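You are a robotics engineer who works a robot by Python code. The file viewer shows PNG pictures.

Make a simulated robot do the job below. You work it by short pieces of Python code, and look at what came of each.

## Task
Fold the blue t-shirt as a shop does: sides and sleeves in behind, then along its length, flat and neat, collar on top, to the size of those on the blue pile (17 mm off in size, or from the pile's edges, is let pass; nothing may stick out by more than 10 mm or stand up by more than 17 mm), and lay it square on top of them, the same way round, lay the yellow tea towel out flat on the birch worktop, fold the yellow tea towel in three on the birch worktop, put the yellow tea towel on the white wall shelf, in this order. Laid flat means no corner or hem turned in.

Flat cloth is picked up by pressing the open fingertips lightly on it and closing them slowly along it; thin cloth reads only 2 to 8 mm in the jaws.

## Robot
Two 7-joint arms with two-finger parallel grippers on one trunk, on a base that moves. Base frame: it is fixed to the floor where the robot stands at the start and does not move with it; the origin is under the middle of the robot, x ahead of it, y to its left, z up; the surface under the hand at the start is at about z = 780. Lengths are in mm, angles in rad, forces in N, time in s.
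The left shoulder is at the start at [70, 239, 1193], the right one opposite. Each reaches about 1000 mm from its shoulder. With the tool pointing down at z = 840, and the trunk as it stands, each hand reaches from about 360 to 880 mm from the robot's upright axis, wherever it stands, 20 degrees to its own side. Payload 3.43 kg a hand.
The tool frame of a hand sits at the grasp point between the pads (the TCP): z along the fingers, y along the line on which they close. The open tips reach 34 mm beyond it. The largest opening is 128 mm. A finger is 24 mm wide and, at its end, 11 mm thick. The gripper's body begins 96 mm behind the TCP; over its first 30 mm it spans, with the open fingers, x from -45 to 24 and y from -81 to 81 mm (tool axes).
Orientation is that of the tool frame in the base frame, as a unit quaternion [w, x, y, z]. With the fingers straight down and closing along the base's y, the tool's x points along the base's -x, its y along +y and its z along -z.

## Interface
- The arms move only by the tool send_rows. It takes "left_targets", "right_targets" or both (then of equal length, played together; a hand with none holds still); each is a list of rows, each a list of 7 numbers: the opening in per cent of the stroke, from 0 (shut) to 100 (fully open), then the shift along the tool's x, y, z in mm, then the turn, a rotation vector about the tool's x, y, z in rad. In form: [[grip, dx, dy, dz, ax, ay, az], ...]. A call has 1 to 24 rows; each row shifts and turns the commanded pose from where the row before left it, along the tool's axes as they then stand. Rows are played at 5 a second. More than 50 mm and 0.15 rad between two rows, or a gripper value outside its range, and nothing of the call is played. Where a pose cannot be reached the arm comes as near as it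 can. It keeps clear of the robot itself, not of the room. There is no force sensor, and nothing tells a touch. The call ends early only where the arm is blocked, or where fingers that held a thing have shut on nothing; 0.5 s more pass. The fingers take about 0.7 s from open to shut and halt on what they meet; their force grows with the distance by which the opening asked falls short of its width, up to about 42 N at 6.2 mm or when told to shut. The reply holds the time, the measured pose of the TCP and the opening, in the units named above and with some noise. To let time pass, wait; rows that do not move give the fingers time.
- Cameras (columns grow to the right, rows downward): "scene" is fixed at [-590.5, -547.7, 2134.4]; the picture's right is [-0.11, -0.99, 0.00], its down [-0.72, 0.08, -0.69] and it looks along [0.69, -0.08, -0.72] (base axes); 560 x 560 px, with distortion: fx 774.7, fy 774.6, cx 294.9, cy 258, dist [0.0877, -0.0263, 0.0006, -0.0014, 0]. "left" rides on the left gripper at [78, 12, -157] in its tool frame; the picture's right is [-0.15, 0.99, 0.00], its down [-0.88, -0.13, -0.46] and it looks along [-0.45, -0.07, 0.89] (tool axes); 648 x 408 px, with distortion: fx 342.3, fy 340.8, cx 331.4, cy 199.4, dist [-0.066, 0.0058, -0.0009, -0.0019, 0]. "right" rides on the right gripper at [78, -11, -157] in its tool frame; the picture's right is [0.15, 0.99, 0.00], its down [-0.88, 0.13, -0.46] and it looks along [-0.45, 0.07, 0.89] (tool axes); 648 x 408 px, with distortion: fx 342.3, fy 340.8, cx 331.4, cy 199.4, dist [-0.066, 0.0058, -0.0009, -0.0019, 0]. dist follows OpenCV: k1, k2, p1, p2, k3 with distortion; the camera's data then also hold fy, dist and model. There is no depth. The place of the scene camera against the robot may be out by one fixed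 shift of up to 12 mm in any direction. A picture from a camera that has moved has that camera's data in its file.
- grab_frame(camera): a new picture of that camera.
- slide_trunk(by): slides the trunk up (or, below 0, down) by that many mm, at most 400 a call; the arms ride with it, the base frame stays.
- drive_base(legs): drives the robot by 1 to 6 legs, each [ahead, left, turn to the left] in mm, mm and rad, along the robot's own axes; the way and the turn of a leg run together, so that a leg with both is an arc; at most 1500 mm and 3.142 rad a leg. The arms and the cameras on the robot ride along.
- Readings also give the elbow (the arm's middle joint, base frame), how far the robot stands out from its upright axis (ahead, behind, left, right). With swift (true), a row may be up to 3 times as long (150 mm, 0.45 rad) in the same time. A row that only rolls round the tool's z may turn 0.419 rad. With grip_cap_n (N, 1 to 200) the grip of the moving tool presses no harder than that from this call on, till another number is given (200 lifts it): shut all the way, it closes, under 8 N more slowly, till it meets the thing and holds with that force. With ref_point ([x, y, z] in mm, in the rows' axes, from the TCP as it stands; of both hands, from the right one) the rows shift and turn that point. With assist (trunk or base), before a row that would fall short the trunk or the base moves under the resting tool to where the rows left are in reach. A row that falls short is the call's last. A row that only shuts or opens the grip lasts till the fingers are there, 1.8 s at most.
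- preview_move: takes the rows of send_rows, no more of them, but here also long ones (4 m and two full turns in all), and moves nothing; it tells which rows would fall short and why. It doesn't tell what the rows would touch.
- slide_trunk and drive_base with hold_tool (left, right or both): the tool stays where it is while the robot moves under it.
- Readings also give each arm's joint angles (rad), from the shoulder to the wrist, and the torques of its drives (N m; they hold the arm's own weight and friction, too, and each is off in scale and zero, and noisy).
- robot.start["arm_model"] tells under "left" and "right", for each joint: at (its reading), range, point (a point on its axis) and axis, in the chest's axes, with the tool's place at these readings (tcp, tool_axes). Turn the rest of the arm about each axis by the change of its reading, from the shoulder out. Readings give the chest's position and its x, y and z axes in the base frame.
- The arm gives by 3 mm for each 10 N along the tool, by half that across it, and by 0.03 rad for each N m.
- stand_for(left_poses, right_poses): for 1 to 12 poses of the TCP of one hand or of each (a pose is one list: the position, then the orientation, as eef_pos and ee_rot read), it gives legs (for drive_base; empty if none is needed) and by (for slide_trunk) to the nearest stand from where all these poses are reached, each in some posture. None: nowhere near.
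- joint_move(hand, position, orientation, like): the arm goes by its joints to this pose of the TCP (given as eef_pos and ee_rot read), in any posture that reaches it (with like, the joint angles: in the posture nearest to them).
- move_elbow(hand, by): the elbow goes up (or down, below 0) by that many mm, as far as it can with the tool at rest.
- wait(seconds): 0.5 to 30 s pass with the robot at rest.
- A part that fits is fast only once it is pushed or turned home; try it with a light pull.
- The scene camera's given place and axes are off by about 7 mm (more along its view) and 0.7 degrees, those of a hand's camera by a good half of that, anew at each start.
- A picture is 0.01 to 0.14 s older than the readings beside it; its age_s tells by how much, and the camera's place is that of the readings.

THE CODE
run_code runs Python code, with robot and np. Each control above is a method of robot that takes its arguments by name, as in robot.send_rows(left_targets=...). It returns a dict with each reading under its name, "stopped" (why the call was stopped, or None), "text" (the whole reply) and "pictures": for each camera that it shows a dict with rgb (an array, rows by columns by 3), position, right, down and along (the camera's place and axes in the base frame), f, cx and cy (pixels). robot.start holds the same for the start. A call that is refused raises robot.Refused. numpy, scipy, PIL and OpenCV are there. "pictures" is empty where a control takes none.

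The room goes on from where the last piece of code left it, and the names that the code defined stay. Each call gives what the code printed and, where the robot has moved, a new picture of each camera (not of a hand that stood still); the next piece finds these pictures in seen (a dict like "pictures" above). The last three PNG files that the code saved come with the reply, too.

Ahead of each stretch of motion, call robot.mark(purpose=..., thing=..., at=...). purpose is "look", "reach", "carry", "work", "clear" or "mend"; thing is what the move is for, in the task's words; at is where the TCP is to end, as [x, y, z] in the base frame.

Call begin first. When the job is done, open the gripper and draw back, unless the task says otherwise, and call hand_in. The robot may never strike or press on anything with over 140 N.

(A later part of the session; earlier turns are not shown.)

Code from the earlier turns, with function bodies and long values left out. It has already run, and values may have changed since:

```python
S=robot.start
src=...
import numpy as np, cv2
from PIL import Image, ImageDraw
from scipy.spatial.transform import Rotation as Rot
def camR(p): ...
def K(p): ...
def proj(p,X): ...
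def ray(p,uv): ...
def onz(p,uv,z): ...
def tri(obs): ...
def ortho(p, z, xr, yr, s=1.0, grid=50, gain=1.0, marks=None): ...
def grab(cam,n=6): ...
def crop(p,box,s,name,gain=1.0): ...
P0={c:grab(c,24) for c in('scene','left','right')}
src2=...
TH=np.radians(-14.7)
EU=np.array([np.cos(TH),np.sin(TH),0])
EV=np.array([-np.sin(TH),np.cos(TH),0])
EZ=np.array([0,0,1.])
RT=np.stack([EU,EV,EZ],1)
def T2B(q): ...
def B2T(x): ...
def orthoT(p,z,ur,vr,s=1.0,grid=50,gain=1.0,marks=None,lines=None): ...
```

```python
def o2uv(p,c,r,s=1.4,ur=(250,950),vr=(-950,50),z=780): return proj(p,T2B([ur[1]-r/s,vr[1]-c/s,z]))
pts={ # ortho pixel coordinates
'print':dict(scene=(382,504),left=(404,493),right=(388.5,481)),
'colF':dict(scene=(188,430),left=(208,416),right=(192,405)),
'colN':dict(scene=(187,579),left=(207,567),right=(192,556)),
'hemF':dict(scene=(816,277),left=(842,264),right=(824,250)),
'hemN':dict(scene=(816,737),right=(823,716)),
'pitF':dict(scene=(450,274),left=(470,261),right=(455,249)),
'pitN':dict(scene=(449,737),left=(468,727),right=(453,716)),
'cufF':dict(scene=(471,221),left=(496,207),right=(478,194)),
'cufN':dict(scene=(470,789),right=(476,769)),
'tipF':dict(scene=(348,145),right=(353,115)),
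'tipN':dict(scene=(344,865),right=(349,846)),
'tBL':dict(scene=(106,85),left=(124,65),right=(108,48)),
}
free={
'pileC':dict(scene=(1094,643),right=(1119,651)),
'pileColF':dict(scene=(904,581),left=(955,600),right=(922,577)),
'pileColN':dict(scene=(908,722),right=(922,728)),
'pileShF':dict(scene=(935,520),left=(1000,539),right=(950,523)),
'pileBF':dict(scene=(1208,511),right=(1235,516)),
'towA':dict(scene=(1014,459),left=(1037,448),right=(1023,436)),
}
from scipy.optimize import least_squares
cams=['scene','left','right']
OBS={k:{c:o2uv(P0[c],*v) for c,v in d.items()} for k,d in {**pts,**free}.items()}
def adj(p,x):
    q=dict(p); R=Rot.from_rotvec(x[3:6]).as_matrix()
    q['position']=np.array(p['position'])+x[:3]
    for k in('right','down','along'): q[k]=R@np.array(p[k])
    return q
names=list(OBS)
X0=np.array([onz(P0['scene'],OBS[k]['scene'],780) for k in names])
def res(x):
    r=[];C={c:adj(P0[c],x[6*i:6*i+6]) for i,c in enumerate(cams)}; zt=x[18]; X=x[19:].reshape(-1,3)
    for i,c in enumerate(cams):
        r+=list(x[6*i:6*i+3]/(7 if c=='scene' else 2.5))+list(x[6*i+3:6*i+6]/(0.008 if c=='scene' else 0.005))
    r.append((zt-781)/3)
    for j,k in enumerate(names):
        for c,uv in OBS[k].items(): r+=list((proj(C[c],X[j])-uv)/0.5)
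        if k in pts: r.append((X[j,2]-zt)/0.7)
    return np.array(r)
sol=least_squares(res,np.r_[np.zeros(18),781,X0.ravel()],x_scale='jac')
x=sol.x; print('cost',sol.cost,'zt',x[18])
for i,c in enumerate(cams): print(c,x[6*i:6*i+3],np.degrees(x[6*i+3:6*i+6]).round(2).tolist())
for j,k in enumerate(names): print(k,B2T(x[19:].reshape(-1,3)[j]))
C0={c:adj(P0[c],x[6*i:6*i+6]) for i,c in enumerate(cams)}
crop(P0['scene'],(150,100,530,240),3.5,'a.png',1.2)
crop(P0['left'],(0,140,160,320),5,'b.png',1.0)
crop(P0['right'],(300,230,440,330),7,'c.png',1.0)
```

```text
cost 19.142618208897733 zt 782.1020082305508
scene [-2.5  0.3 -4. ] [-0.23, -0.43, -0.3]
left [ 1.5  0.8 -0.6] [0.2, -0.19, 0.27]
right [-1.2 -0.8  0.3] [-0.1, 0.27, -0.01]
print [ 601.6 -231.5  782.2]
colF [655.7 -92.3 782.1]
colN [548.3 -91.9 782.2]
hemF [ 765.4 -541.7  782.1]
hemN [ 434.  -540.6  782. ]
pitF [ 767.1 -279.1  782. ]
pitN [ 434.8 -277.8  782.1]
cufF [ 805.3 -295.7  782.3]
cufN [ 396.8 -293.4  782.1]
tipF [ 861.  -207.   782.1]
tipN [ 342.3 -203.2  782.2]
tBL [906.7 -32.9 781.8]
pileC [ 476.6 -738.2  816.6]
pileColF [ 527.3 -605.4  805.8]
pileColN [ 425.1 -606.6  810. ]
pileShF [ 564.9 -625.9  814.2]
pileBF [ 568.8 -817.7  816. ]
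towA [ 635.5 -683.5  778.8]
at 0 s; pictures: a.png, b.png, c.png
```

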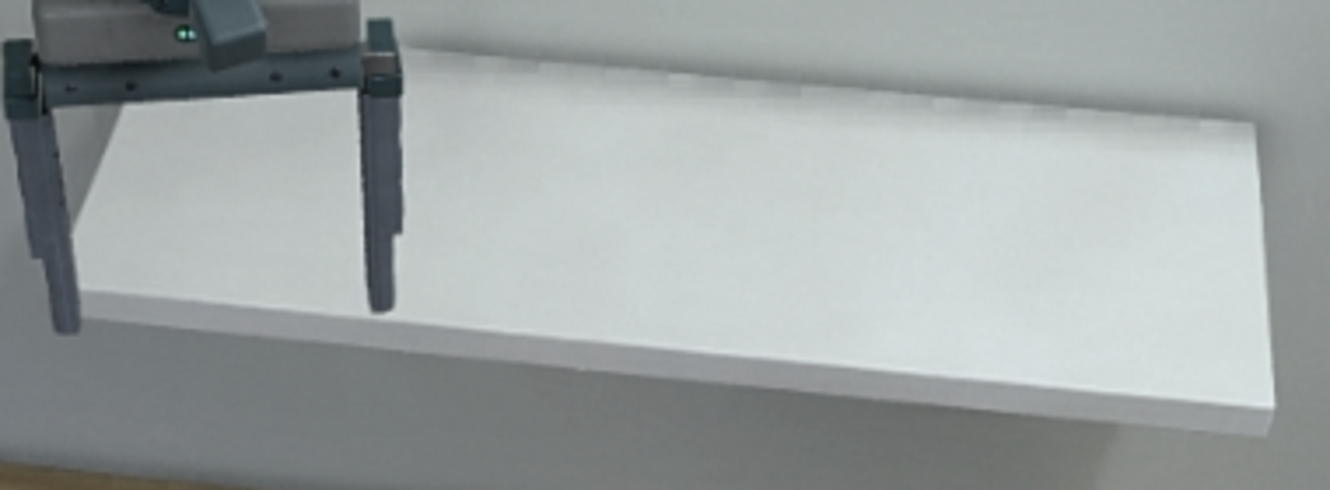

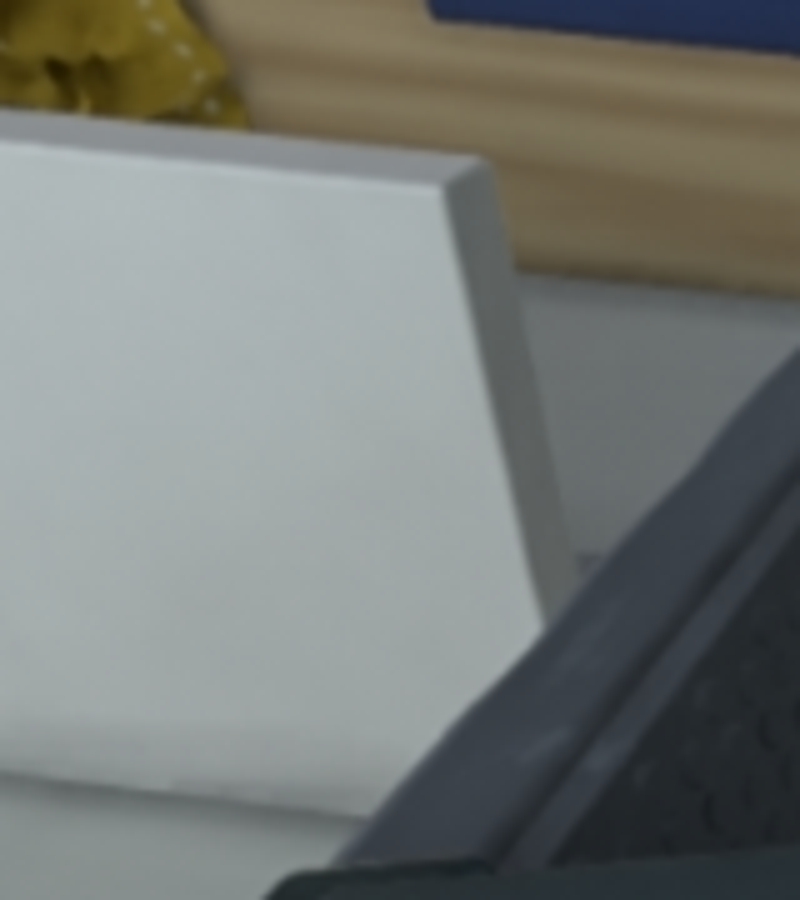

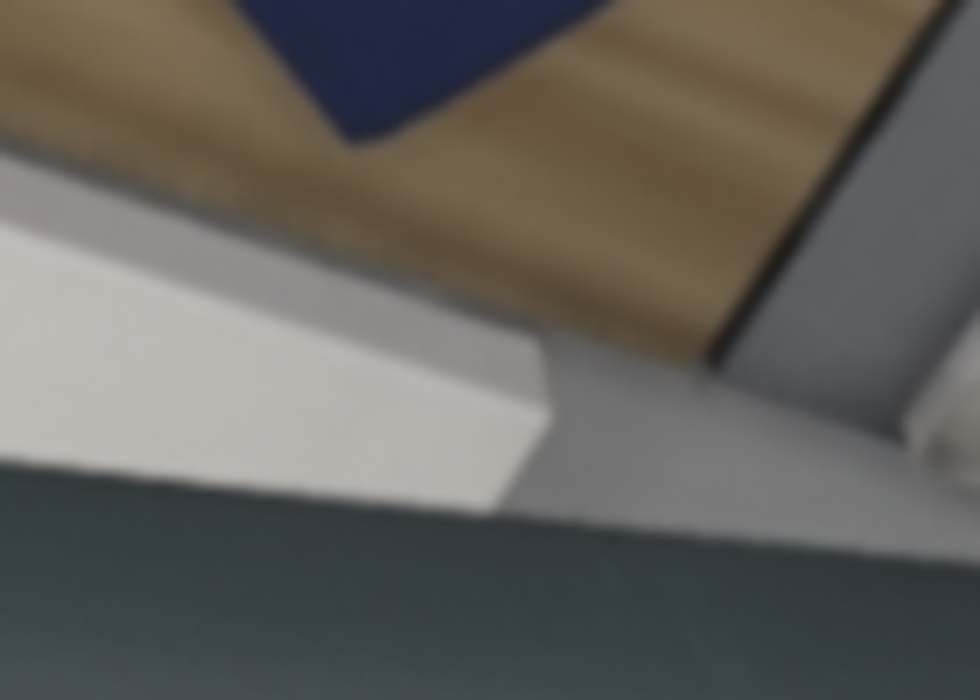

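```python
def cp(box0,s,c,r): return (box0[0]+c/s-0.5,box0[1]+r/s-0.5)
X,e=tri([(C0['left'],cp((0,140),5,443,187)),(C0['right'],cp((300,230),7,552,413))]);print('shelf FL top',B2T(X),e)
X2,e=tri([(C0['left'],cp((0,140),5,487,157)),(C0['right'],cp((300,230),7,540,338))]);print('shelf FL bot',B2T(X2),e)
for n,(c,r) in dict(FR=(1275,407),BR=(1256,122),Fm=(100,291),Bm=(420,48)).items(): print(n,B2T(onz(C0['scene'],cp((150,100),3.5,c,r),X[2])))
print('FRbot',B2T(onz(C0['scene'],cp((150,100),3.5,1268,436),X2[2])))
print('left back',B2T(onz(C0['left'],cp((0,140),5,200,798),X[2])))
orthoT(C0['scene'],782,(250,950),(-1000,50),1.3,gain=1.3).save('a.png')
orthoT(C0['scene'],815,(350,620),(-880,-560),3.5,gain=1.8,grid=20).save('b.png')
print(S['text'])
```

```text
shelf FL top [ 662.8 -273.3 1167.4] [0.0, 0.0]
shelf FL bot [ 662.3 -273.6 1145.9] [0.3, 0.3]
FR [ 659.8 -929.6 1167.4]
BR [ 907.5 -930.9 1167.4]
Fm [ 661.9 -300.4 1167.4]
Bm [ 910.9 -435.8 1167.4]
FRbot [ 660.8 -930.4 1145.9]
left back [ 909.8 -414.4 1167.4]
clock: 0.0
left_eef_pos: [515.0, -88.1, 1436.8]
left_ee_rot: [-0.002, 0.0, 1.0, 0.002]
left_opening: 128.0
left_joint angles: [2.574, -0.148, -2.03, 0.808, 2.674, -1.901, 0.902]
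left_joint torques: [17.78, 10.76, 3.38, -7.71, 0.16, 0.2, 0.21]
left_elbow: [307.0, 147.0, 1539.0]
right_eef_pos: [345.0, -531.6, 1369.9]
right_ee_rot: [0.0, -0.001, 1.0, 0.0]
right_opening: 128.0
right_joint angles: [2.513, -0.171, 1.503, 1.639, 0.623, 1.691, 1.574]
right_joint torques: [16.53, -5.56, -7.1, -6.84, -0.05, -0.08, 0.07]
right_elbow: [319.0, -199.0, 1540.0]
trunk travel left (down, up): [-673.0, 267.0]
robot x, y, heading: [1.5, 1.4, -0.003]
stands out: [570.0, 300.0, 310.0, 610.0]
chest position: [3.8, -1.5, 1192.4]
chest axes: [[1.0, 0.0001, -0.0032], [-0.0001, 1.0, 0.0012], [0.0032, -0.0012, 1.0]]
at 0 s; pictures: a.png, b.png
```

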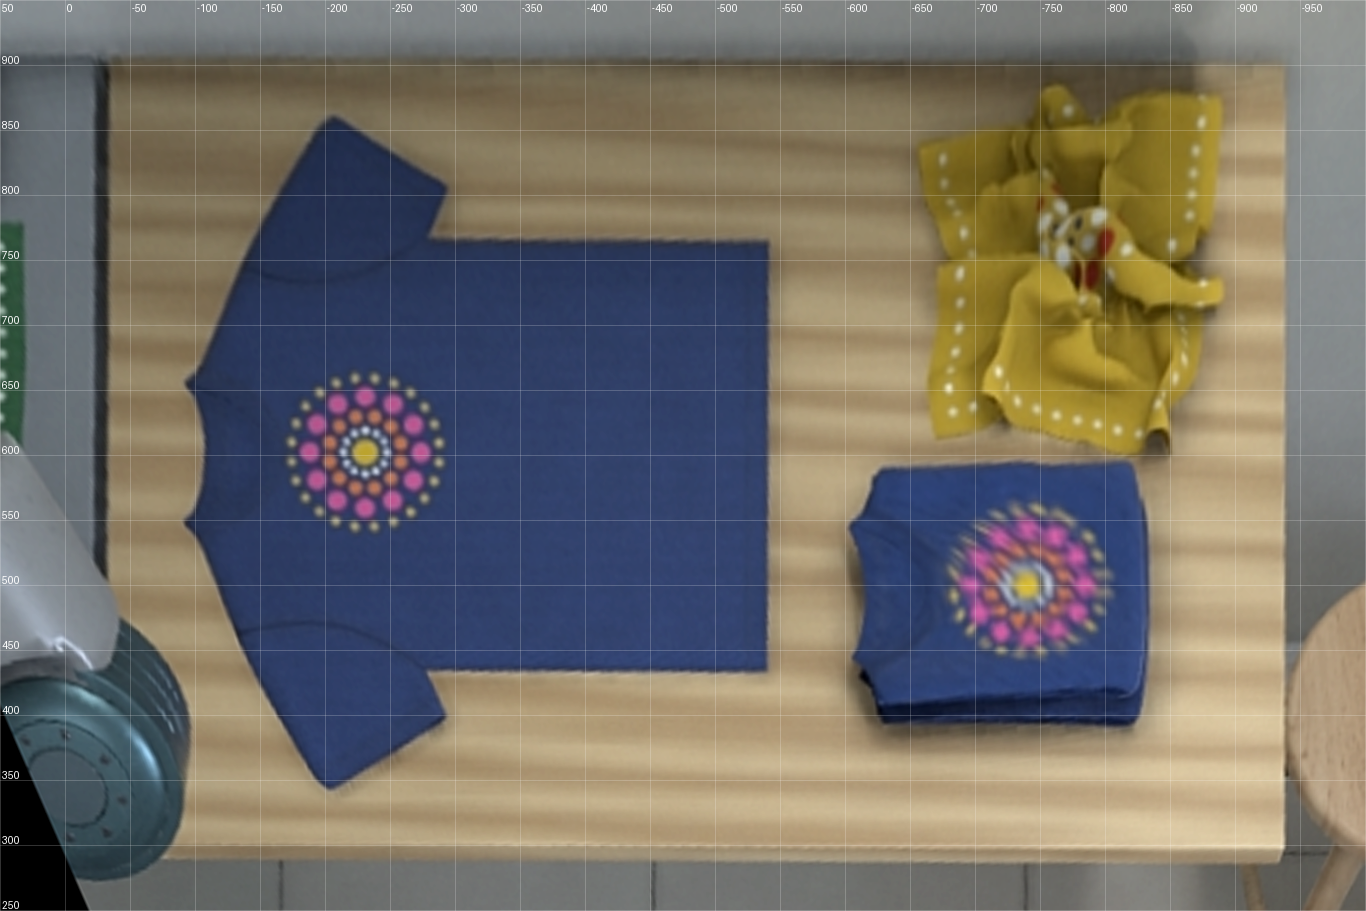

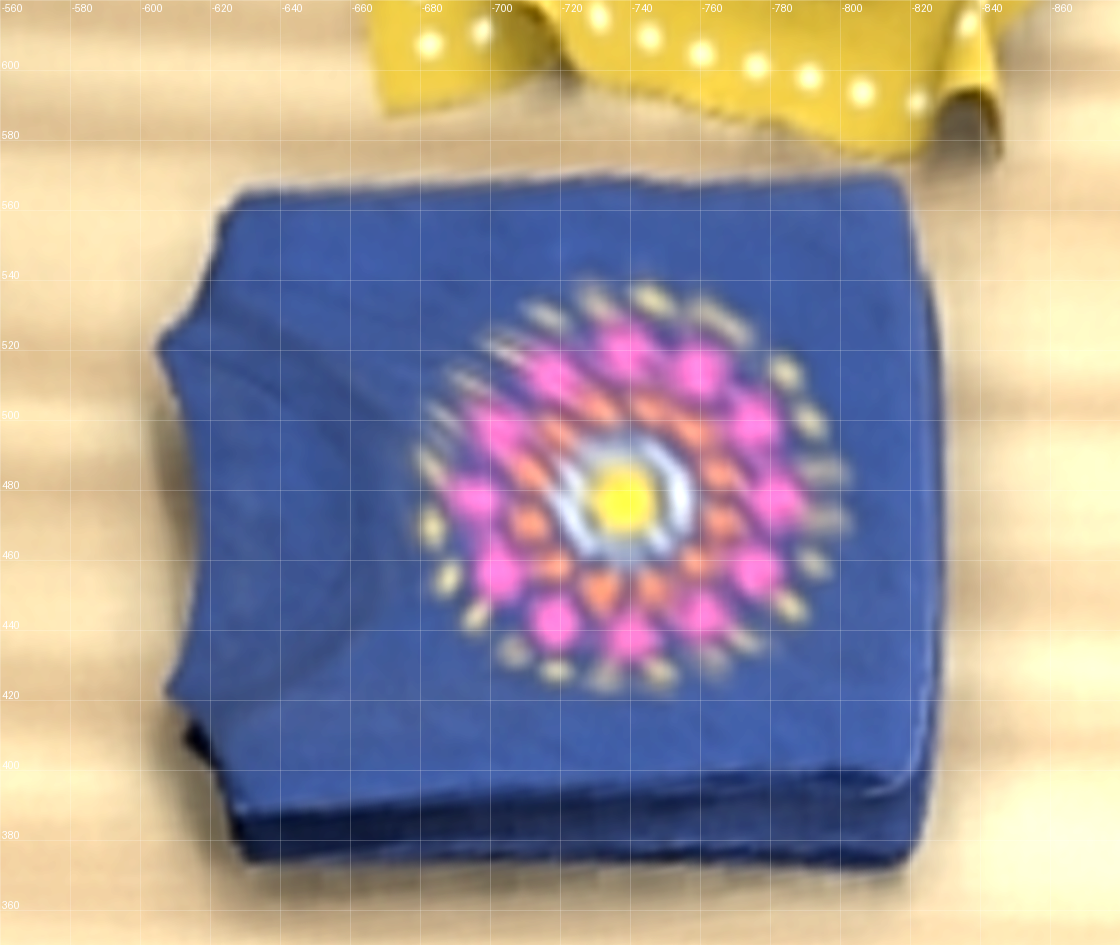

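```python
import os, shutil
print(os.cpu_count(), shutil.which('gcc'))
src3=r'''
from scipy.spatial.transform import Slerp
def q2R(q): return Rot.from_quat([q[1],q[2],q[3],q[0]]).as_matrix()
def R2q(R):
    q=Rot.from_matrix(R).as_quat(); return [float(q[3]),float(q[0]),float(q[1]),float(q[2])]
def ori(xdir_deg,lean=(0,0)):
    # table frame. xdir: heading of tool x (camera side), 0=+u, 90=+v. lean=(du,dv) deg: the gripper's body leans that way
    a=np.radians(xdir_deg); x=np.array([np.cos(a),np.sin(a),0]); z=np.array([0,0,-1.]); R=np.stack([x,np.cross(z,x),z],1)
    return Rot.from_rotvec(np.radians([-lean[1],lean[0],0])).as_matrix()@R
TIP=34.0
def tip2tcp(tip,R): return np.asarray(tip,float)-R[:,2]*TIP
def poseB(tip,R): return list(map(float,T2B(tip2tcp(tip,R))))+R2q(RT@R)
def meas(r,h):
    R=RT.T@q2R(r[h+'_ee_rot']); return B2T(r[h+'_eef_pos'])+R[:,2]*TIP, R
'''
exec(src3)
L=[poseB([512,-130,782],ori(90)),poseB([560,-130,970],ori(90)),poseB([392,-130,785],ori(90,(-30,0))),poseB([570,-130,785],ori(90)),poseB([400,-130,970],ori(90))]
R_=[poseB([512,-525,782],ori(-90)),poseB([560,-525,970],ori(-90)),poseB([392,-525,785],ori(-90,(-30,0))),poseB([570,-525,785],ori(-90)),poseB([400,-525,970],ori(-90))]
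r=robot.stand_for(left_poses=L,right_poses=R_); print(r['text'])
r=robot.preview_move(left_targets=[[100,0,0,300,0,0,0]]); print({k:v for k,v in r.items() if k!='pictures'})
```

```text
2 None
legs: [[0.0, -75.0, 0.0]]
by: 0.0
{'stopped': None, 'text': 'every row is in reach', 'every row is in reach': ''}
at 0 s; pictures: scene
```

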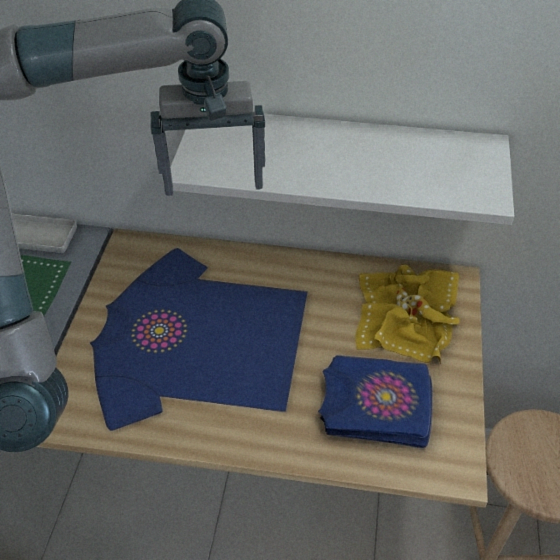

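```python
src4=r'''
AM=robot.start['arm_model']
def fk(h,q):
    m=AM[h]; R=np.eye(3); t=np.zeros(3); P=[]
    for i in range(7):
        a=np.array(m['axis'][i]); a=a/np.linalg.norm(a); p=np.array(m['point'][i]); P.append(R@p+t)
        Ri=Rot.from_rotvec(a*(q[i]-m['at'][i])).as_matrix()
        t=t+R@(p-Ri@p); R=R@Ri
    A=np.array(m['tool_axes']).T; u,s,vt=np.linalg.svd(A)
    return R@np.array(m['tcp'])+t, R@(u@vt), np.array(P)
def chestT(u,v,head_deg=0,z=1192.4):
    return np.array([u,v,z]),Rot.from_euler('z',head_deg,degrees=True).as_matrix()
def chest_from(r): return B2T(r['chest position']), RT.T@np.array(r['chest axes']).T
def fkT(h,q,ch):
    p,R,P=fk(h,q); return ch[1]@p+ch[0], ch[1]@R, P@ch[1].T+ch[0]
def ik(h,tip,R,ch,q0,elbow_z=None,w=0.02):
    rg=np.array(AM[h]['range']); tcp=tip2tcp(tip,R); q0=np.clip(q0,rg[:,0]+.01,rg[:,1]-.01)
    def f(q):
        p,Rq,P=fkT(h,q,ch)
        r=[(p-tcp)/2,Rot.from_matrix(R.T@Rq).as_rotvec()*100,(q-q0)*w]
        if elbow_z is not None: r.append([(P[3,2]-elbow_z)/200])
        return np.concatenate(r)
    s=least_squares(f,q0,bounds=(rg[:,0],rg[:,1]))
    p,Rq,P=fkT(h,s.x,ch); return s.x,np.linalg.norm(p-tcp),P
'''
exec(src4)
for h in('left','right'):
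    print(h,fk(h,np.zeros(7))[0],fk(h,np.zeros(7))[1].round(2).tolist()); print(fk(h,np.zeros(7))[2])
np.set_printoptions(precision=2,suppress=True,linewidth=170)
ch=chestT(-70,-380)
PL=[([512,-130,782],ori(90)),([560,-130,970],ori(90)),([392,-130,785],ori(90,(-30,0))),([570,-130,785],ori(90)),([400,-130,970],ori(90)),([555,-320,785],ori(0)),([555,-600,1050],ori(0)),([555,-828,820],ori(0)),([555,-320,785],ori(180)),([555,-828,820],ori(180))]
PR=[([512,-525,782],ori(-90)),([560,-525,970],ori(-90)),([392,-525,785],ori(-90,(-30,0))),([570,-525,785],ori(-90)),([400,-525,970],ori(-90)),([405,-320,785],ori(180,(-15,0))),([405,-600,1050],ori(180,(-15,0))),([405,-828,820],ori(180,(-15,0)))]
for h,PP,qs in(('left',PL,[[1.2,.6,-1.2,1.6,-.5,1.4,0],[1.2,.6,-1.2,1.6,2.6,-1.4,0]]),('right',PR,[[1.2,.6,1.2,1.6,.5,1.4,0]])):
  for q in qs:
    print(h)
    for tip,R in PP:
        q,e,P=ik(h,tip,R,ch,np.array(q),elbow_z=1200+0.5*(tip[2]-782)); print(tip,q,round(e,1),P[3].round())
```

```text
left [   69.5   239.7 -1000.7] [[-1.0, -0.0, 0.0], [-0.0, 1.0, -0.0], [-0.0, -0.0, -1.0]]
[[  66.2  164.8    0.4]
 [  66.2  240.9    0.3]
 [  66.6  240.8 -128.1]
 [ 100.3  240.4 -427.9]
 [  68.   240.3 -535.8]
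 [  68.8  239.9 -764.7]
 [  68.9  239.9 -819.7]]
right [   69.5  -239.1 -1000. ] [[-1.0, 0.0, 0.0], [0.0, 1.0, -0.0], [-0.0, -0.0, -1.0]]
[[  66.2 -161.8    0.8]
 [  66.2 -238.     0.9]
 [  66.6 -238.1 -127.6]
 [ 100.3 -238.5 -427.4]
 [  68.1 -238.6 -535.2]
 [  68.8 -238.9 -764.1]
 [  68.9 -239.  -819.1]]
left
[512, -130, 782] [ 1.63  0.71 -2.07  1.79 -1.62  1.12  2.64] 0.0 [ 339.  120. 1200.]
[560, -130, 970] [ 1.9   0.69 -1.95  1.67 -1.33  1.39  2.48] 0.0 [ 330.  112. 1294.]
[392, -130, 785] [ 0.8   0.99 -1.35  2.51 -2.68  1.57  3.  ] 0.0 [ 189.  201. 1015.]
[570, -130, 785] [ 1.63  0.63 -2.07  1.57 -1.51  1.12  2.49] 0.0 [ 359.   90. 1201.]
[400, -130, 970] [ 1.96  0.9  -1.93  2.22 -1.4   1.39  2.83] 0.0 [ 269.  177. 1294.]
[555, -320, 785] [ 1.62  0.28 -2.05  1.52 -1.48  1.11  1.2 ] 0.0 [ 416.  -49. 1201.]
[555, -600, 1050] [ 1.98 -0.39 -2.03  0.76 -0.86  1.47  1.01] 0.0 [ 356. -327. 1334.]
[555, -828, 820] [ 1.33 -0.4  -1.57  0.89 -1.85  1.06  1.31] 87.6 [ 367. -337. 1103.]
[555, -320, 785] [ 1.34 -0.21 -2.57  0.03 -0.49  1.72  3.  ] 74.4 [ 394. -247. 1073.]
[555, -828, 820] [ 1.7  -0.4  -2.43  1.14  0.43  0.09  3.  ] 90.8 [ 382. -326. 1221.]
left
[512, -130, 782] [ 1.64  0.71 -2.07  1.79  1.52 -1.12 -0.5 ] 0.0 [ 339.  120. 1200.]
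[560, -130, 970] [ 1.9   0.69 -1.95  1.67  1.81 -1.39 -0.67] 0.0 [ 330.  112. 1294.]
[392, -130, 785] [ 1.68  0.78 -2.46  2.51  0.38 -1.27  0.51] 0.0 [ 315.  149. 1201.]
[570, -130, 785] [ 1.64  0.63 -2.07  1.57  1.63 -1.11 -0.66] 0.0 [ 359.   90. 1201.]
[400, -130, 970] [ 1.96  0.9  -1.93  2.22  1.74 -1.39 -0.31] 0.0 [ 269.  177. 1294.]
[555, -320, 785] [ 1.62  0.28 -2.05  1.52  1.66 -1.11 -1.94] 0.0 [ 416.  -49. 1201.]
[555, -600, 1050] [ 1.98 -0.39 -2.03  0.76  2.28 -1.47 -2.13] 0.0 [ 356. -327. 1334.]
[555, -828, 820] [ 1.33 -0.4  -1.57  0.89  1.3  -1.06 -1.83] 87.7 [ 367. -337. 1103.]
[555, -320, 785] [ 1.62  0.28 -2.05  1.52  1.66 -1.11  1.2 ] 0.0 [ 416.  -49. 1201.]
[555, -828, 820] [ 1.33 -0.4  -1.57  0.89  1.3  -1.06  1.31] 87.6 [ 367. -337. 1103.]
right
[512, -525, 782] [ 1.85 -0.4   2.57  1.55  1.23  1.01  0.7 ] 47.5 [ 389. -467. 1278.]
[560, -525, 970] [ 2.14 -0.4   2.57  1.43  0.92  1.25  1.  ] 40.9 [ 348. -467. 1388.]
[392, -525, 785] [ 1.73 -0.4   2.57  2.47  2.45  1.54 -0.83] 69.9 [ 397. -467. 1229.]
[570, -525, 785] [ 1.81 -0.4   2.57  1.33  1.05  1.    0.96] 33.2 [ 392. -467. 1264.]
[400, -525, 970] [ 2.36 -0.4   2.57  2.16  1.23  1.12  0.33] 68.4 [ 298. -467. 1459.]
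[405, -320, 785] [ 1.72 -0.4   2.57  1.9   1.82  1.46  1.48] 178.2 [ 397. -467. 1228.]
[405, -600, 1050] [ 2.65 -0.4   2.57  2.36  1.33  0.89  1.68] 34.7 [ 209. -467. 1534.]
[405, -828, 820] [ 1.66 -0.27  2.03  2.2   2.01  1.27  1.11] 0.0 [ 416. -530. 1219.]
at 0 s; pictures: none, as the robot has not moved
```

```python
for st in [(-70,-520),(-40,-540)]:
  ch=chestT(*st); print('STAND',st)
  for h,PP,qs in(('left',PL,[[1.6,.7,-2,1.8,1.5,-1.1,-.5]]),('right',PR,[[1.6,.7,-2,1.8,1.5,-1.1,0.5]])):
   for q in qs:
    print(h)
    for tip,R in PP:
        q,e,P=ik(h,tip,R,ch,np.array(q),elbow_z=1200+0.5*(tip[2]-782)); print(tip,q,round(e,1),P[3].round())
```

```text
STAND (-70, -520)
left
[512, -130, 782] [ 1.66  0.95 -2.09  1.71  1.56 -1.12 -0.82] 0.0 [ 269.   53. 1200.]
[560, -130, 970] [ 1.98  0.89 -2.08  1.59  1.82 -1.39 -0.96] 0.0 [ 270.   36. 1294.]
[392, -130, 785] [ 1.83  1.29 -2.55  2.4   0.42 -0.95 -0.  ] 0.0 [ 135.  127. 1201.]
[570, -130, 785] [ 1.65  0.84 -2.1   1.49  1.67 -1.11 -0.95] 0.0 [ 305.   20. 1201.]
[400, -130, 970] [ 2.22  1.16 -2.24  2.14  1.75 -1.39 -0.7 ] 0.0 [ 162.  104. 1294.]
[555, -320, 785] [ 1.63  0.56 -2.06  1.63  1.6  -1.12 -2.1 ] 0.0 [ 374.  -75. 1202.]
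[555, -600, 1050] [ 1.92  0.03 -1.79  1.27  1.97 -1.49 -1.95] 0.0 [ 401. -299. 1334.]
[555, -828, 820] [ 1.38 -0.4  -1.57  0.78  1.38 -1.35 -1.96] 25.6 [ 371. -477. 1120.]
[555, -320, 785] [ 1.63  0.56 -2.06  1.63  1.6  -1.12  1.04] 0.0 [ 374.  -75. 1201.]
[555, -828, 820] [ 1.38 -0.4  -1.57  0.78  1.38 -1.35  1.19] 25.6 [ 371. -477. 1120.]
right
[512, -525, 782] [ 1.62  0.2  -2.04  1.6   1.61 -1.11 -0.19] 0.0 [ 422. -815. 1200.]
[560, -525, 970] [ 1.83  0.22 -1.85  1.48  1.85 -1.38 -0.38] 0.0 [ 409. -823. 1294.]
[392, -525, 785] [ 1.63  0.05 -2.23  2.27  0.78 -1.42  0.87] 0.0 [ 426. -754. 1201.]
[570, -525, 785] [ 1.62  0.15 -2.07  1.38  1.73 -1.1  -0.39] 0.0 [ 424. -793. 1201.]
[400, -525, 970] [ 1.82  0.31 -1.73  2.02  1.76 -1.39  0.1 ] 0.0 [ 402. -859. 1294.]
[405, -320, 785] [ 1.62 -0.28 -2.04  1.64  1.33 -1.19  2.01] 0.0 [ 401. -613. 1201.]
[405, -600, 1050] [ 1.94  0.5  -1.61  2.27  1.65 -1.52  1.76] 0.0 [ 361. -936. 1334.]
[405, -828, 820] [ 1.76  1.06 -2.21  2.35  1.01 -1.12  1.44] 0.0 [  229. -1118.  1219.]
STAND (-40, -540)
left
[512, -130, 782] [ 1.67  1.03 -2.11  1.79  1.52 -1.12 -0.81] 0.0 [ 270.   54. 1200.]
[560, -130, 970] [ 2.02  0.97 -2.12  1.69  1.81 -1.39 -0.95] 0.0 [ 272.   39. 1294.]
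[392, -130, 785] [ 1.84  1.43 -2.57  2.44  0.41 -0.95 -0.13] 0.0 [ 108.  123. 1187.]
[570, -130, 785] [ 1.66  0.92 -2.1   1.59  1.62 -1.12 -0.93] 0.0 [ 308.   25. 1202.]
[400, -130, 970] [ 2.38  1.23 -2.4   2.2   1.74 -1.39 -0.72] 0.0 [ 156.   98. 1294.]
[555, -320, 785] [ 1.64  0.64 -2.06  1.74  1.55 -1.12 -2.05] 0.0 [ 387.  -66. 1202.]
[555, -600, 1050] [ 1.92  0.11 -1.74  1.44  1.93 -1.49 -1.85] 0.0 [ 432. -285. 1334.]
[555, -828, 820] [ 1.37 -0.4  -1.57  0.82  1.38 -1.43 -1.91] 12.1 [ 400. -497. 1119.]
[555, -320, 785] [ 1.64  0.64 -2.06  1.74  1.55 -1.12  1.09] 0.0 [ 387.  -66. 1201.]
[555, -828, 820] [ 1.37 -0.4  -1.57  0.82  1.38 -1.43  1.23] 12.1 [ 400. -497. 1119.]
right
[512, -525, 782] [ 1.62  0.17 -2.03  1.67  1.58 -1.11 -0.09] 0.0 [ 453. -823. 1200.]
[560, -525, 970] [ 1.83  0.21 -1.82  1.56  1.83 -1.38 -0.27] 0.0 [ 440. -836. 1294.]
[392, -525, 785] [ 1.63 -0.05 -2.23  2.29  0.81 -1.46  0.97] 0.0 [ 453. -731. 1201.]
[570, -525, 785] [ 1.62  0.14 -2.05  1.46  1.68 -1.11 -0.28] 0.0 [ 455. -807. 1201.]
[400, -525, 970] [ 1.82  0.26 -1.71  2.07  1.75 -1.39  0.21] 0.0 [ 436. -857. 1294.]
[405, -320, 785] [ 1.63 -0.34 -2.03  1.65  1.33 -1.2   2.08] 0.0 [ 421. -608. 1201.]
[405, -600, 1050] [ 1.92  0.44 -1.56  2.32  1.67 -1.55  1.88] 0.0 [ 402. -931. 1334.]
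[405, -828, 820] [ 1.75  1.02 -2.23  2.45  0.95 -1.17  1.57] 0.0 [  271. -1130.  1219.]
at 0 s; pictures: none, as the robot has not moved
```

```python
src5=r'''
LAST=dict(robot.start); CMD={}; GRIP={'left':100.,'right':100.}
def upd(r):
    for k,v in r.items():
        if k not in('pictures','text'): LAST[k]=v
    return r
def sync(hs=('left','right')):
    for h in hs: CMD[h]=meas(LAST,h)
def mark(purpose,thing,tip,R=None):
    p=tip2tcp(tip,R if R is not None else ori(180))
    robot.mark(purpose=purpose,thing=thing,at=[round(float(a),1) for a in T2B(p)])
def status():
    for h in('left','right'):
        t,R=meas(LAST,h); s=f"{h}: tip {t.round(1)} open {LAST[h+'_opening']} q {LAST[h+'_joint angles']} elbow {B2T(LAST[h+'_elbow']).round()}"
        if h in CMD: s+=f" err {(t-CMD[h][0]).round(1)} {np.degrees(Rot.from_matrix(R@CMD[h][1].T).as_rotvec()).round(1)}"
        print(s)
    x,y,a=LAST['robot x, y, heading']; print('base',B2T([x,y,0])[:2].round(1),round(np.degrees(a-TH),2),'chest z',LAST['chest position'][2],'t',LAST['clock'])
def drive_to(u,v,head=0,**kw):
    x,y,a=LAST['robot x, y, heading']; d=T2B([u,v,0])[:2]-[x,y]; th=TH+np.radians(head)-a
    c,s=np.cos(a),np.sin(a); d=np.array([c*d[0]+s*d[1],-s*d[0]+c*d[1]])
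    if abs(th)>1e-6: d=np.linalg.solve(np.array([[np.sin(th),-(1-np.cos(th))],[1-np.cos(th),np.sin(th)]])/th,d)
    r=upd(robot.drive_base(legs=[[float(d[0]),float(d[1]),float(th)]],**kw)); 
    if r['stopped']: print('STOPPED',r['stopped'])
    sync(); return r
def rows_for(h,seq,start=None):
    t0,R0=start if start is not None else CMD[h]; p0=tip2tcp(t0,R0); rows=[]
    for t,R,g in seq:
        p=tip2tcp(t,R); rows.append([float(np.clip(g,0,100))]+list(map(float,R0.T@(p-p0)))+list(map(float,Rot.from_matrix(R0.T@R).as_rotvec()))); p0,R0=p,R
    return rows
def preview(L=None,R=None):
    kw={h+'_targets':rows_for(h,s) for h,s in(('left',L),('right',R)) if s}
    n=max(len(v) for v in kw.values())
    if n>24:
        idx=np.unique(np.linspace(0,n-1,24).round().astype(int)); kw={h+'_targets':rows_for(h,[s[i] for i in idx]) for h,s in(('left',L),('right',R)) if s}
    return robot.preview_move(**kw)['text']
def play(L=None,R=None,**kw):
    S_={h:s for h,s in(('left',L),('right',R)) if s}; n=max(len(s) for s in S_.values())
    for h in S_: S_[h]=list(S_[h])+[S_[h][-1]]*(n-len(S_[h]))
    if not kw.get('swift'):
      for h,s in S_.items():
        a=np.array(rows_for(h,s)); assert np.linalg.norm(a[:,1:4],axis=1).max()<50 and np.linalg.norm(a[:,4:],axis=1).max()<.15,(h,np.linalg.norm(a[:,1:4],axis=1).max(),np.linalg.norm(a[:,4:],axis=1).max())
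    k=int(np.ceil(n/24)); b=np.linspace(0,n,k+1).round().astype(int)
    for i,j in zip(b[:-1],b[1:]):
        r=upd(robot.send_rows(**{h+'_targets':rows_for(h,s[i:j]) for h,s in S_.items()},**kw))
        for h,s in S_.items(): CMD[h]=(np.array(s[j-1][0],float),s[j-1][1]); GRIP[h]=s[j-1][2]
        if r['stopped']: print('STOPPED',r['stopped'],r['text']); sync(); raise RuntimeError('stopped')
    return r
def G(mm): return mm/128*100
def path(h,keys,n,ease=True,smooth=True,start=None):
    # keys: list of (tip,R or None,grip or None); n rows over all, even in length
    from scipy.interpolate import PchipInterpolator as PI
    t0,R0=CMD[h] if start is None else start[:2]; g0=GRIP[h] if start is None else start[2]
    T=[np.array(t0,float)];Rs=[R0];Gs=[g0]
    for t,R,g in keys: T.append(np.array(t,float) if t is not None else T[-1]);Rs.append(R if R is not None else Rs[-1]);Gs.append(g if g is not None else Gs[-1])
    T=np.array(T); RR=Rot.from_matrix(np.array(Rs))
    d=np.maximum(np.maximum(np.linalg.norm(np.diff(T,axis=0),axis=1),(RR[:-1].inv()*RR[1:]).magnitude()*330),1e-3); s=np.r_[0,np.cumsum(d)]/d.sum()
    x=np.arange(1,n+1)/n
    if ease:
        w=np.ones(n); 
        if n>=5: w[0]=w[-1]=.45; w[1]=w[-2]=.85
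        x=np.cumsum(w)/w.sum()
    x=np.clip(x,0,s[-1])
    P=PI(s,T)(x) if smooth else np.stack([np.interp(x,s,T[:,i]) for i in range(3)],1)
    Q=Slerp(s,RR)(x).as_matrix(); g=np.interp(x,s,Gs)
    return [(P[i],Q[i],float(g[i])) for i in range(n)]
'''
exec(src5)
open('/workdir/runs/start0/lib.py','w').write(src+src2+src3+src4+src5)
mark('reach','blue t-shirt',[512,-130,782])
r=drive_to(-110,-380); status()
```

```text
left: tip [ 406.4 -459.8 1403. ] open 128.0 q [2.574, -0.15, -2.03, 0.805, 2.674, -1.904, 0.902] elbow [ 198. -227. 1538.] err [0. 0. 0.] [0. 0. 0.]
right: tip [ 237.8 -903.4 1336.3] open 128.0 q [2.513, -0.171, 1.503, 1.639, 0.621, 1.693, 1.574] elbow [ 211. -571. 1540.] err [0. 0. 0.] [0. 0. 0.]
base [-111.4 -378.6] 0.32 chest z 1192.4 t 3.3
at 3 s; pictures: scene, right, left
```

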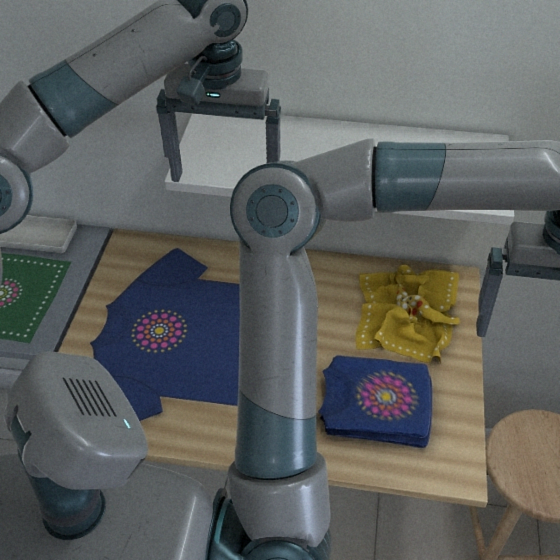

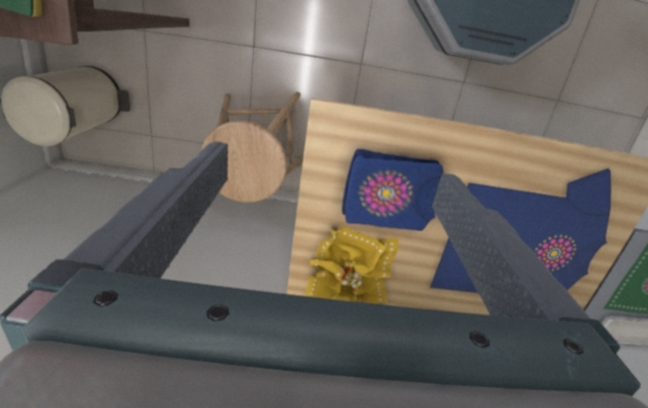

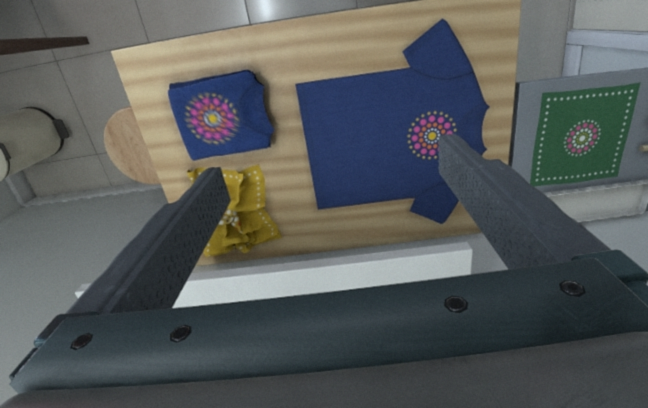

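```python
P1={c:grab(c,16) for c in('left','right')}
XC={c:x[6*i:6*i+6].copy() for i,c in enumerate(cams)}
# hand-camera corrections kept in the camera's own axes
HC={c:np.r_[camR(P0[c])@XC[c][:3],camR(P0[c])@XC[c][3:]] for c in('left','right')}
def cor(c,p):
    if c=='scene': return adj(p,XC['scene'])
    R=camR(p); return adj(p,np.r_[R.T@HC[c][:3],R.T@HC[c][3:]])
C1={c:cor(c,P1[c]) for c in P1}
orthoT(C1['left'],782,(250,950),(-1000,50),1.3,gain=1.3,marks=[B2T(X) for X in x[19:].reshape(-1,3)[:12]]).save('a.png')
orthoT(C1['right'],782,(250,950),(-1000,50),1.3,gain=1.3,marks=[B2T(X) for X in x[19:].reshape(-1,3)[:12]]).save('b.png')
I=Image.new('RGB',(1600,680))
for i,c in enumerate(('left','right')): I.paste(orthoT(C1[c],814,(350,620),(-880,-560),2.5,gain=1.8,grid=20),(800*i,0))
I.save('c.png')
```

```text
at 3 s; pictures: a.png, b.png, c.png
```

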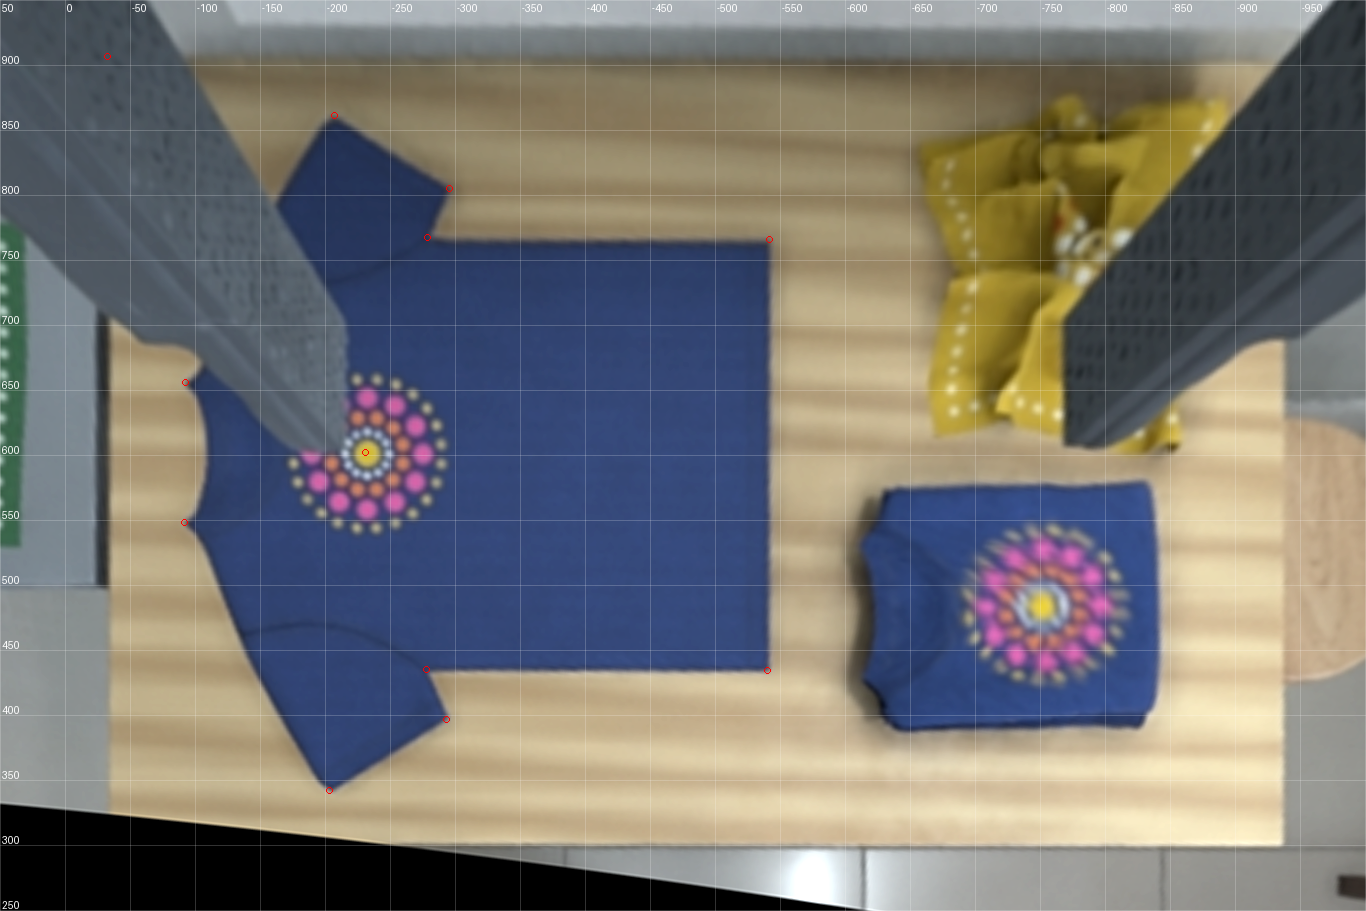

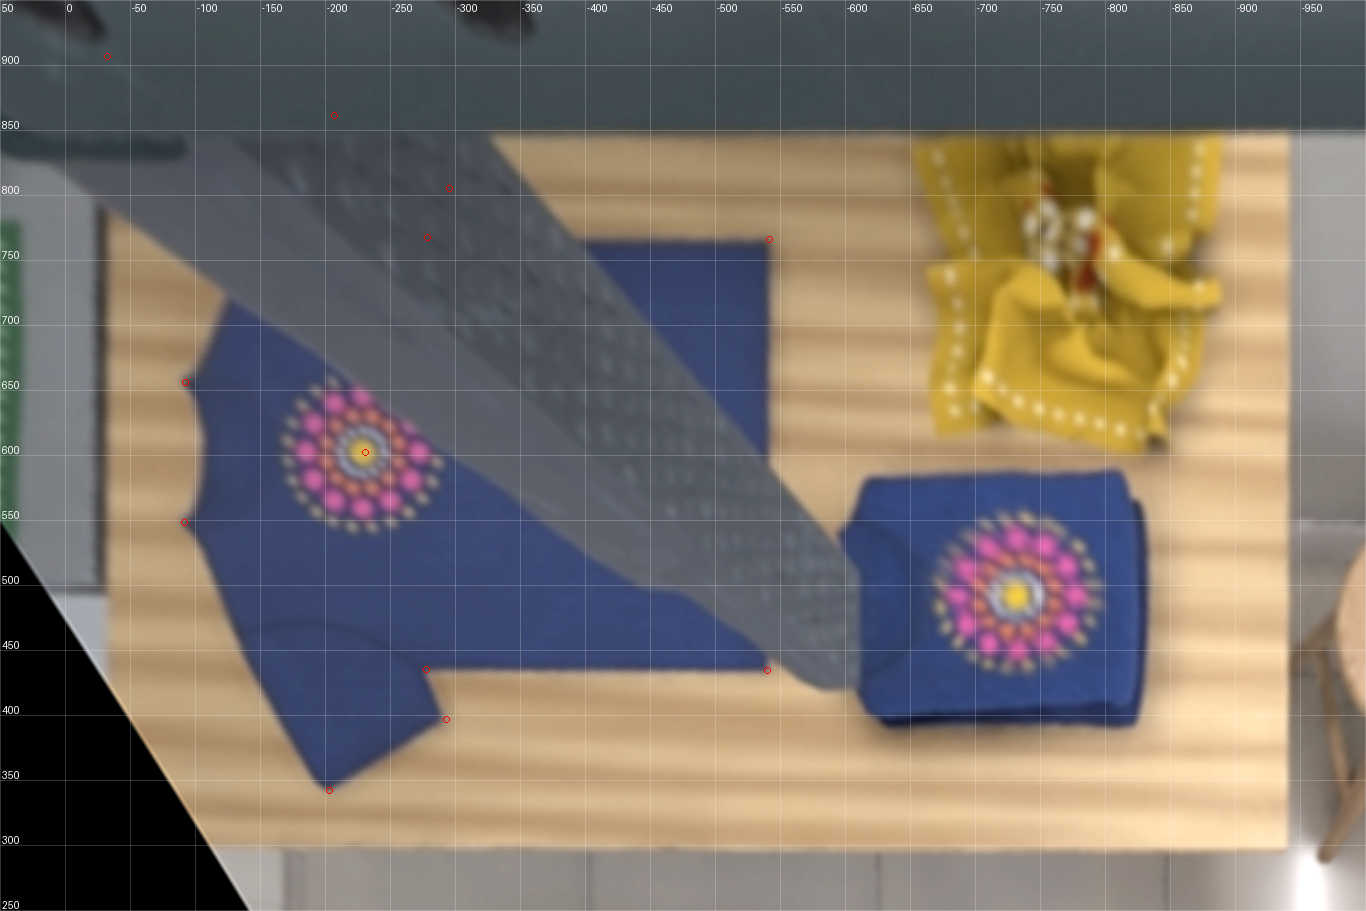

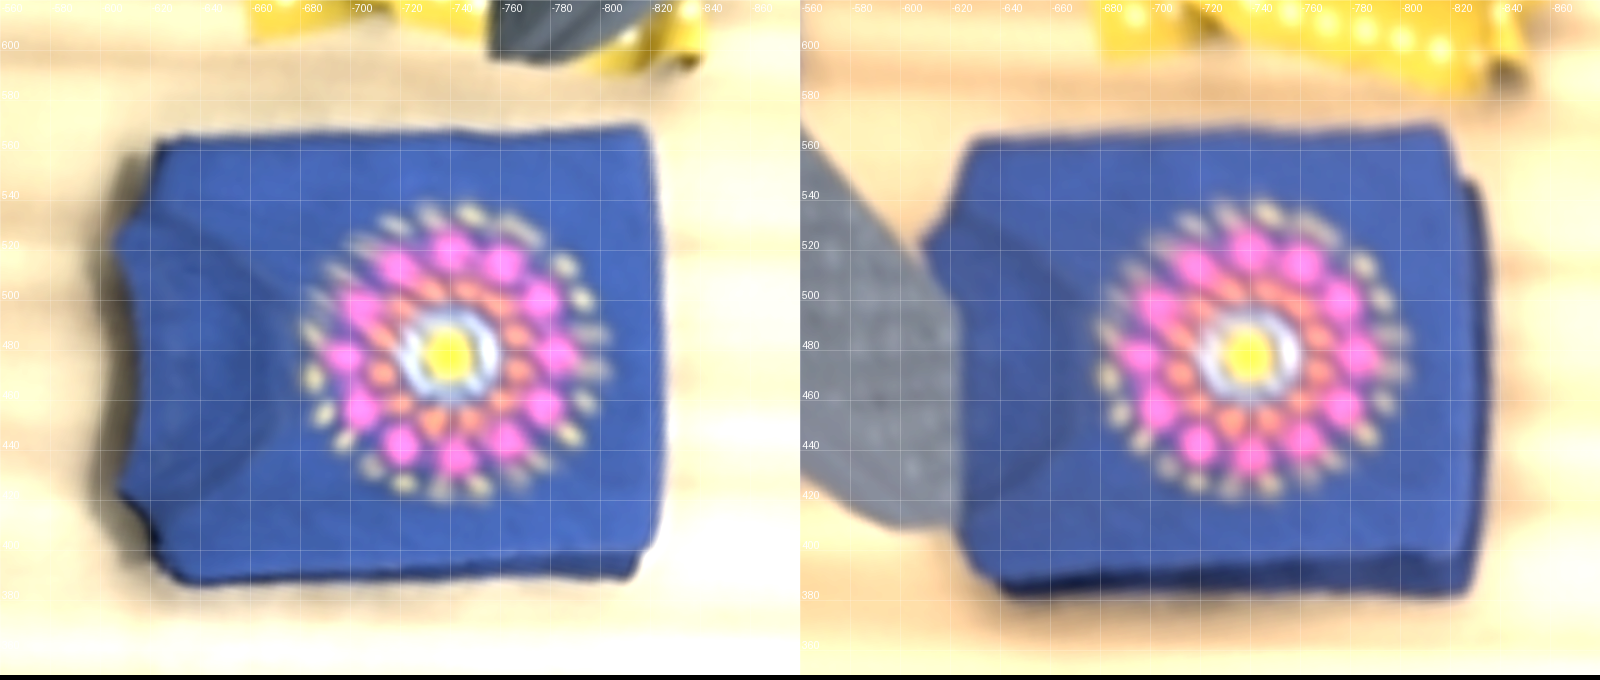

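```python
ch=chest_from(LAST)
def jmove(h,tip,R,q0,ez):
    q,e,P=ik(h,tip,R,chest_from(LAST),np.array(q0),elbow_z=ez); print(h,'like',q,round(e,1),P[3].round())
    p=poseB(tip,R); r=upd(robot.joint_move(hand=h,position=p[:3],orientation=p[3:],like=[float(a) for a in q]))
    if r['stopped']: print('STOPPED',r['stopped'])
    CMD[h]=(np.array(tip,float),R); return r
mark('reach','blue t-shirt',[511,-136,782])
jmove('left',[505,-136,880],ori(90),[1.63,0.71,-2.07,1.79,1.52,-1.12,-0.5],1200)
mark('reach','blue t-shirt',[511,-525,782])
r=jmove('right',[490,-535,930],ori(-90),[1.63,0.5,-2.05,1.6,1.6,-1.12,-0.3],1220)
print(r['text']); status()
```

```text
left like [ 1.61  0.73 -1.74  1.74  1.57 -1.42 -0.56] 0.0 [ 300.  129. 1200.]
right like [ 1.64  0.62 -1.66  1.79  1.61 -1.51 -0.4 ] 0.0 [ 330. -832. 1220.]
clock: 21.2
left_eef_pos: [453.7, -259.8, 914.1]
left_ee_rot: [0.001, 0.791, 0.612, 0.0]
left_opening: 128.0
left_joint angles: [1.576, 0.742, -1.695, 1.766, 1.546, -1.449, -0.546]
left_joint torques: [24.0, 1.15, 10.19, -0.1, 0.14, 0.24, 0.24]
left_elbow: [321.0, 52.0, 1194.0]
right_eef_pos: [338.5, -642.0, 963.9]
right_ee_rot: [0.0, -0.61, 0.792, 0.001]
right_opening: 128.0
right_joint angles: [1.62, 0.621, -1.621, 1.806, 1.602, -1.538, -0.384]
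right_joint torques: [27.54, -0.67, 8.17, -0.4, 0.01, -0.13, 0.07]
right_elbow: [106.0, -891.0, 1212.0]
trunk travel left (down, up): [-677.0, 263.0]
robot x, y, heading: [-203.8, -337.9, -0.251]
stands out: [700.0, 300.0, 580.0, 530.0]
chest position: [-195.3, -335.3, 1195.7]
chest axes: [[0.968, -0.2509, -0.0045], [0.2509, 0.968, -0.0002], [0.0044, -0.0009, 1.0]]
left: tip [ 504.8 -136.2  880.1] open 128.0 q [1.576, 0.742, -1.695, 1.766, 1.546, -1.449, -0.546] elbow [ 297.  132. 1194.] err [-0.2 -0.2  0.1] [-0.1 -0.1  0.2]
right: tip [ 490.3 -535.   929.9] open 128.0 q [1.62, 0.621, -1.621, 1.806, 1.602, -1.538, -0.384] elbow [ 329. -835. 1212.] err [ 0.3 -0.  -0.1] [ 0.1  0.1 -0.1]
base [-111.4 -378.6] 0.32 chest z 1195.7 t 21.2
at 21 s; pictures: scene, right, left
```

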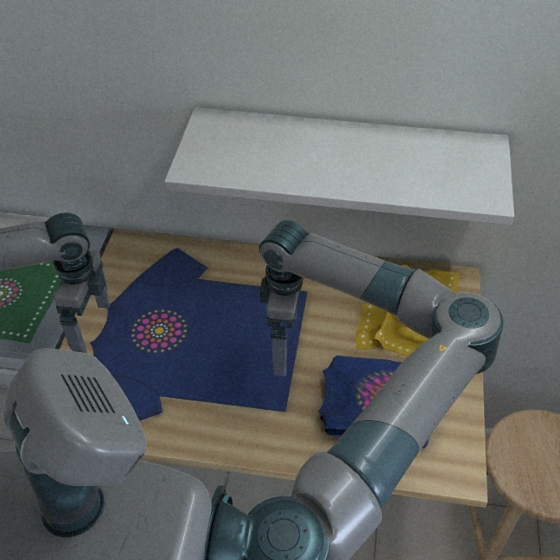

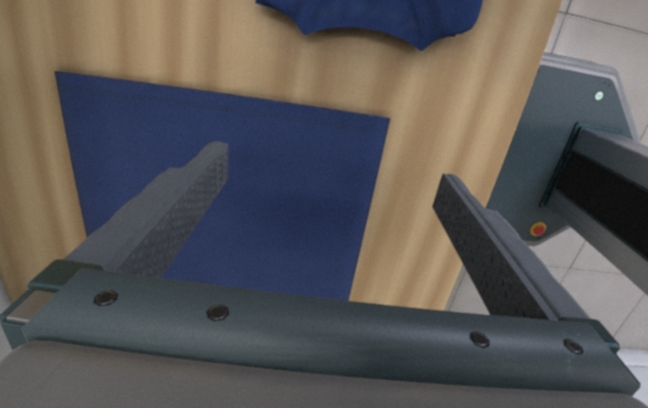

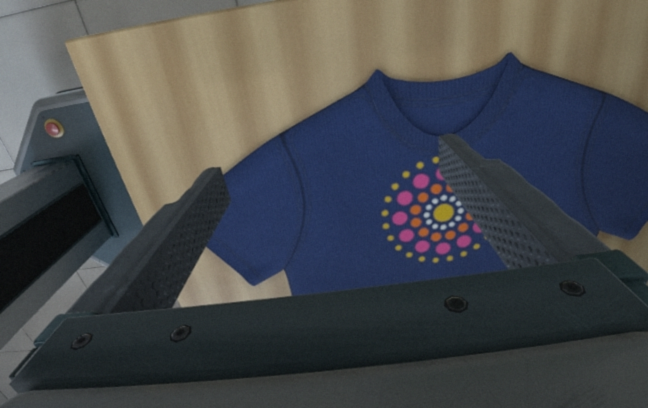

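```python
P2={c:grab(c,12) for c in('left','right')}
C2={c:cor(c,P2[c]) for c in P2}
MK=[B2T(X) for X in x[19:].reshape(-1,3)[:12]]
crop(P2['left'],(280,30,560,170),5,'a.png',2.2)
orthoT(C2['left'],782,(300,880),(-330,0),2,gain=1.5,marks=MK).save('b.png')
orthoT(C2['right'],782,(300,880),(-680,-350),2,gain=1.5,marks=MK).save('c.png')
```

```text
at 21 s; pictures: a.png, b.png, c.png
```

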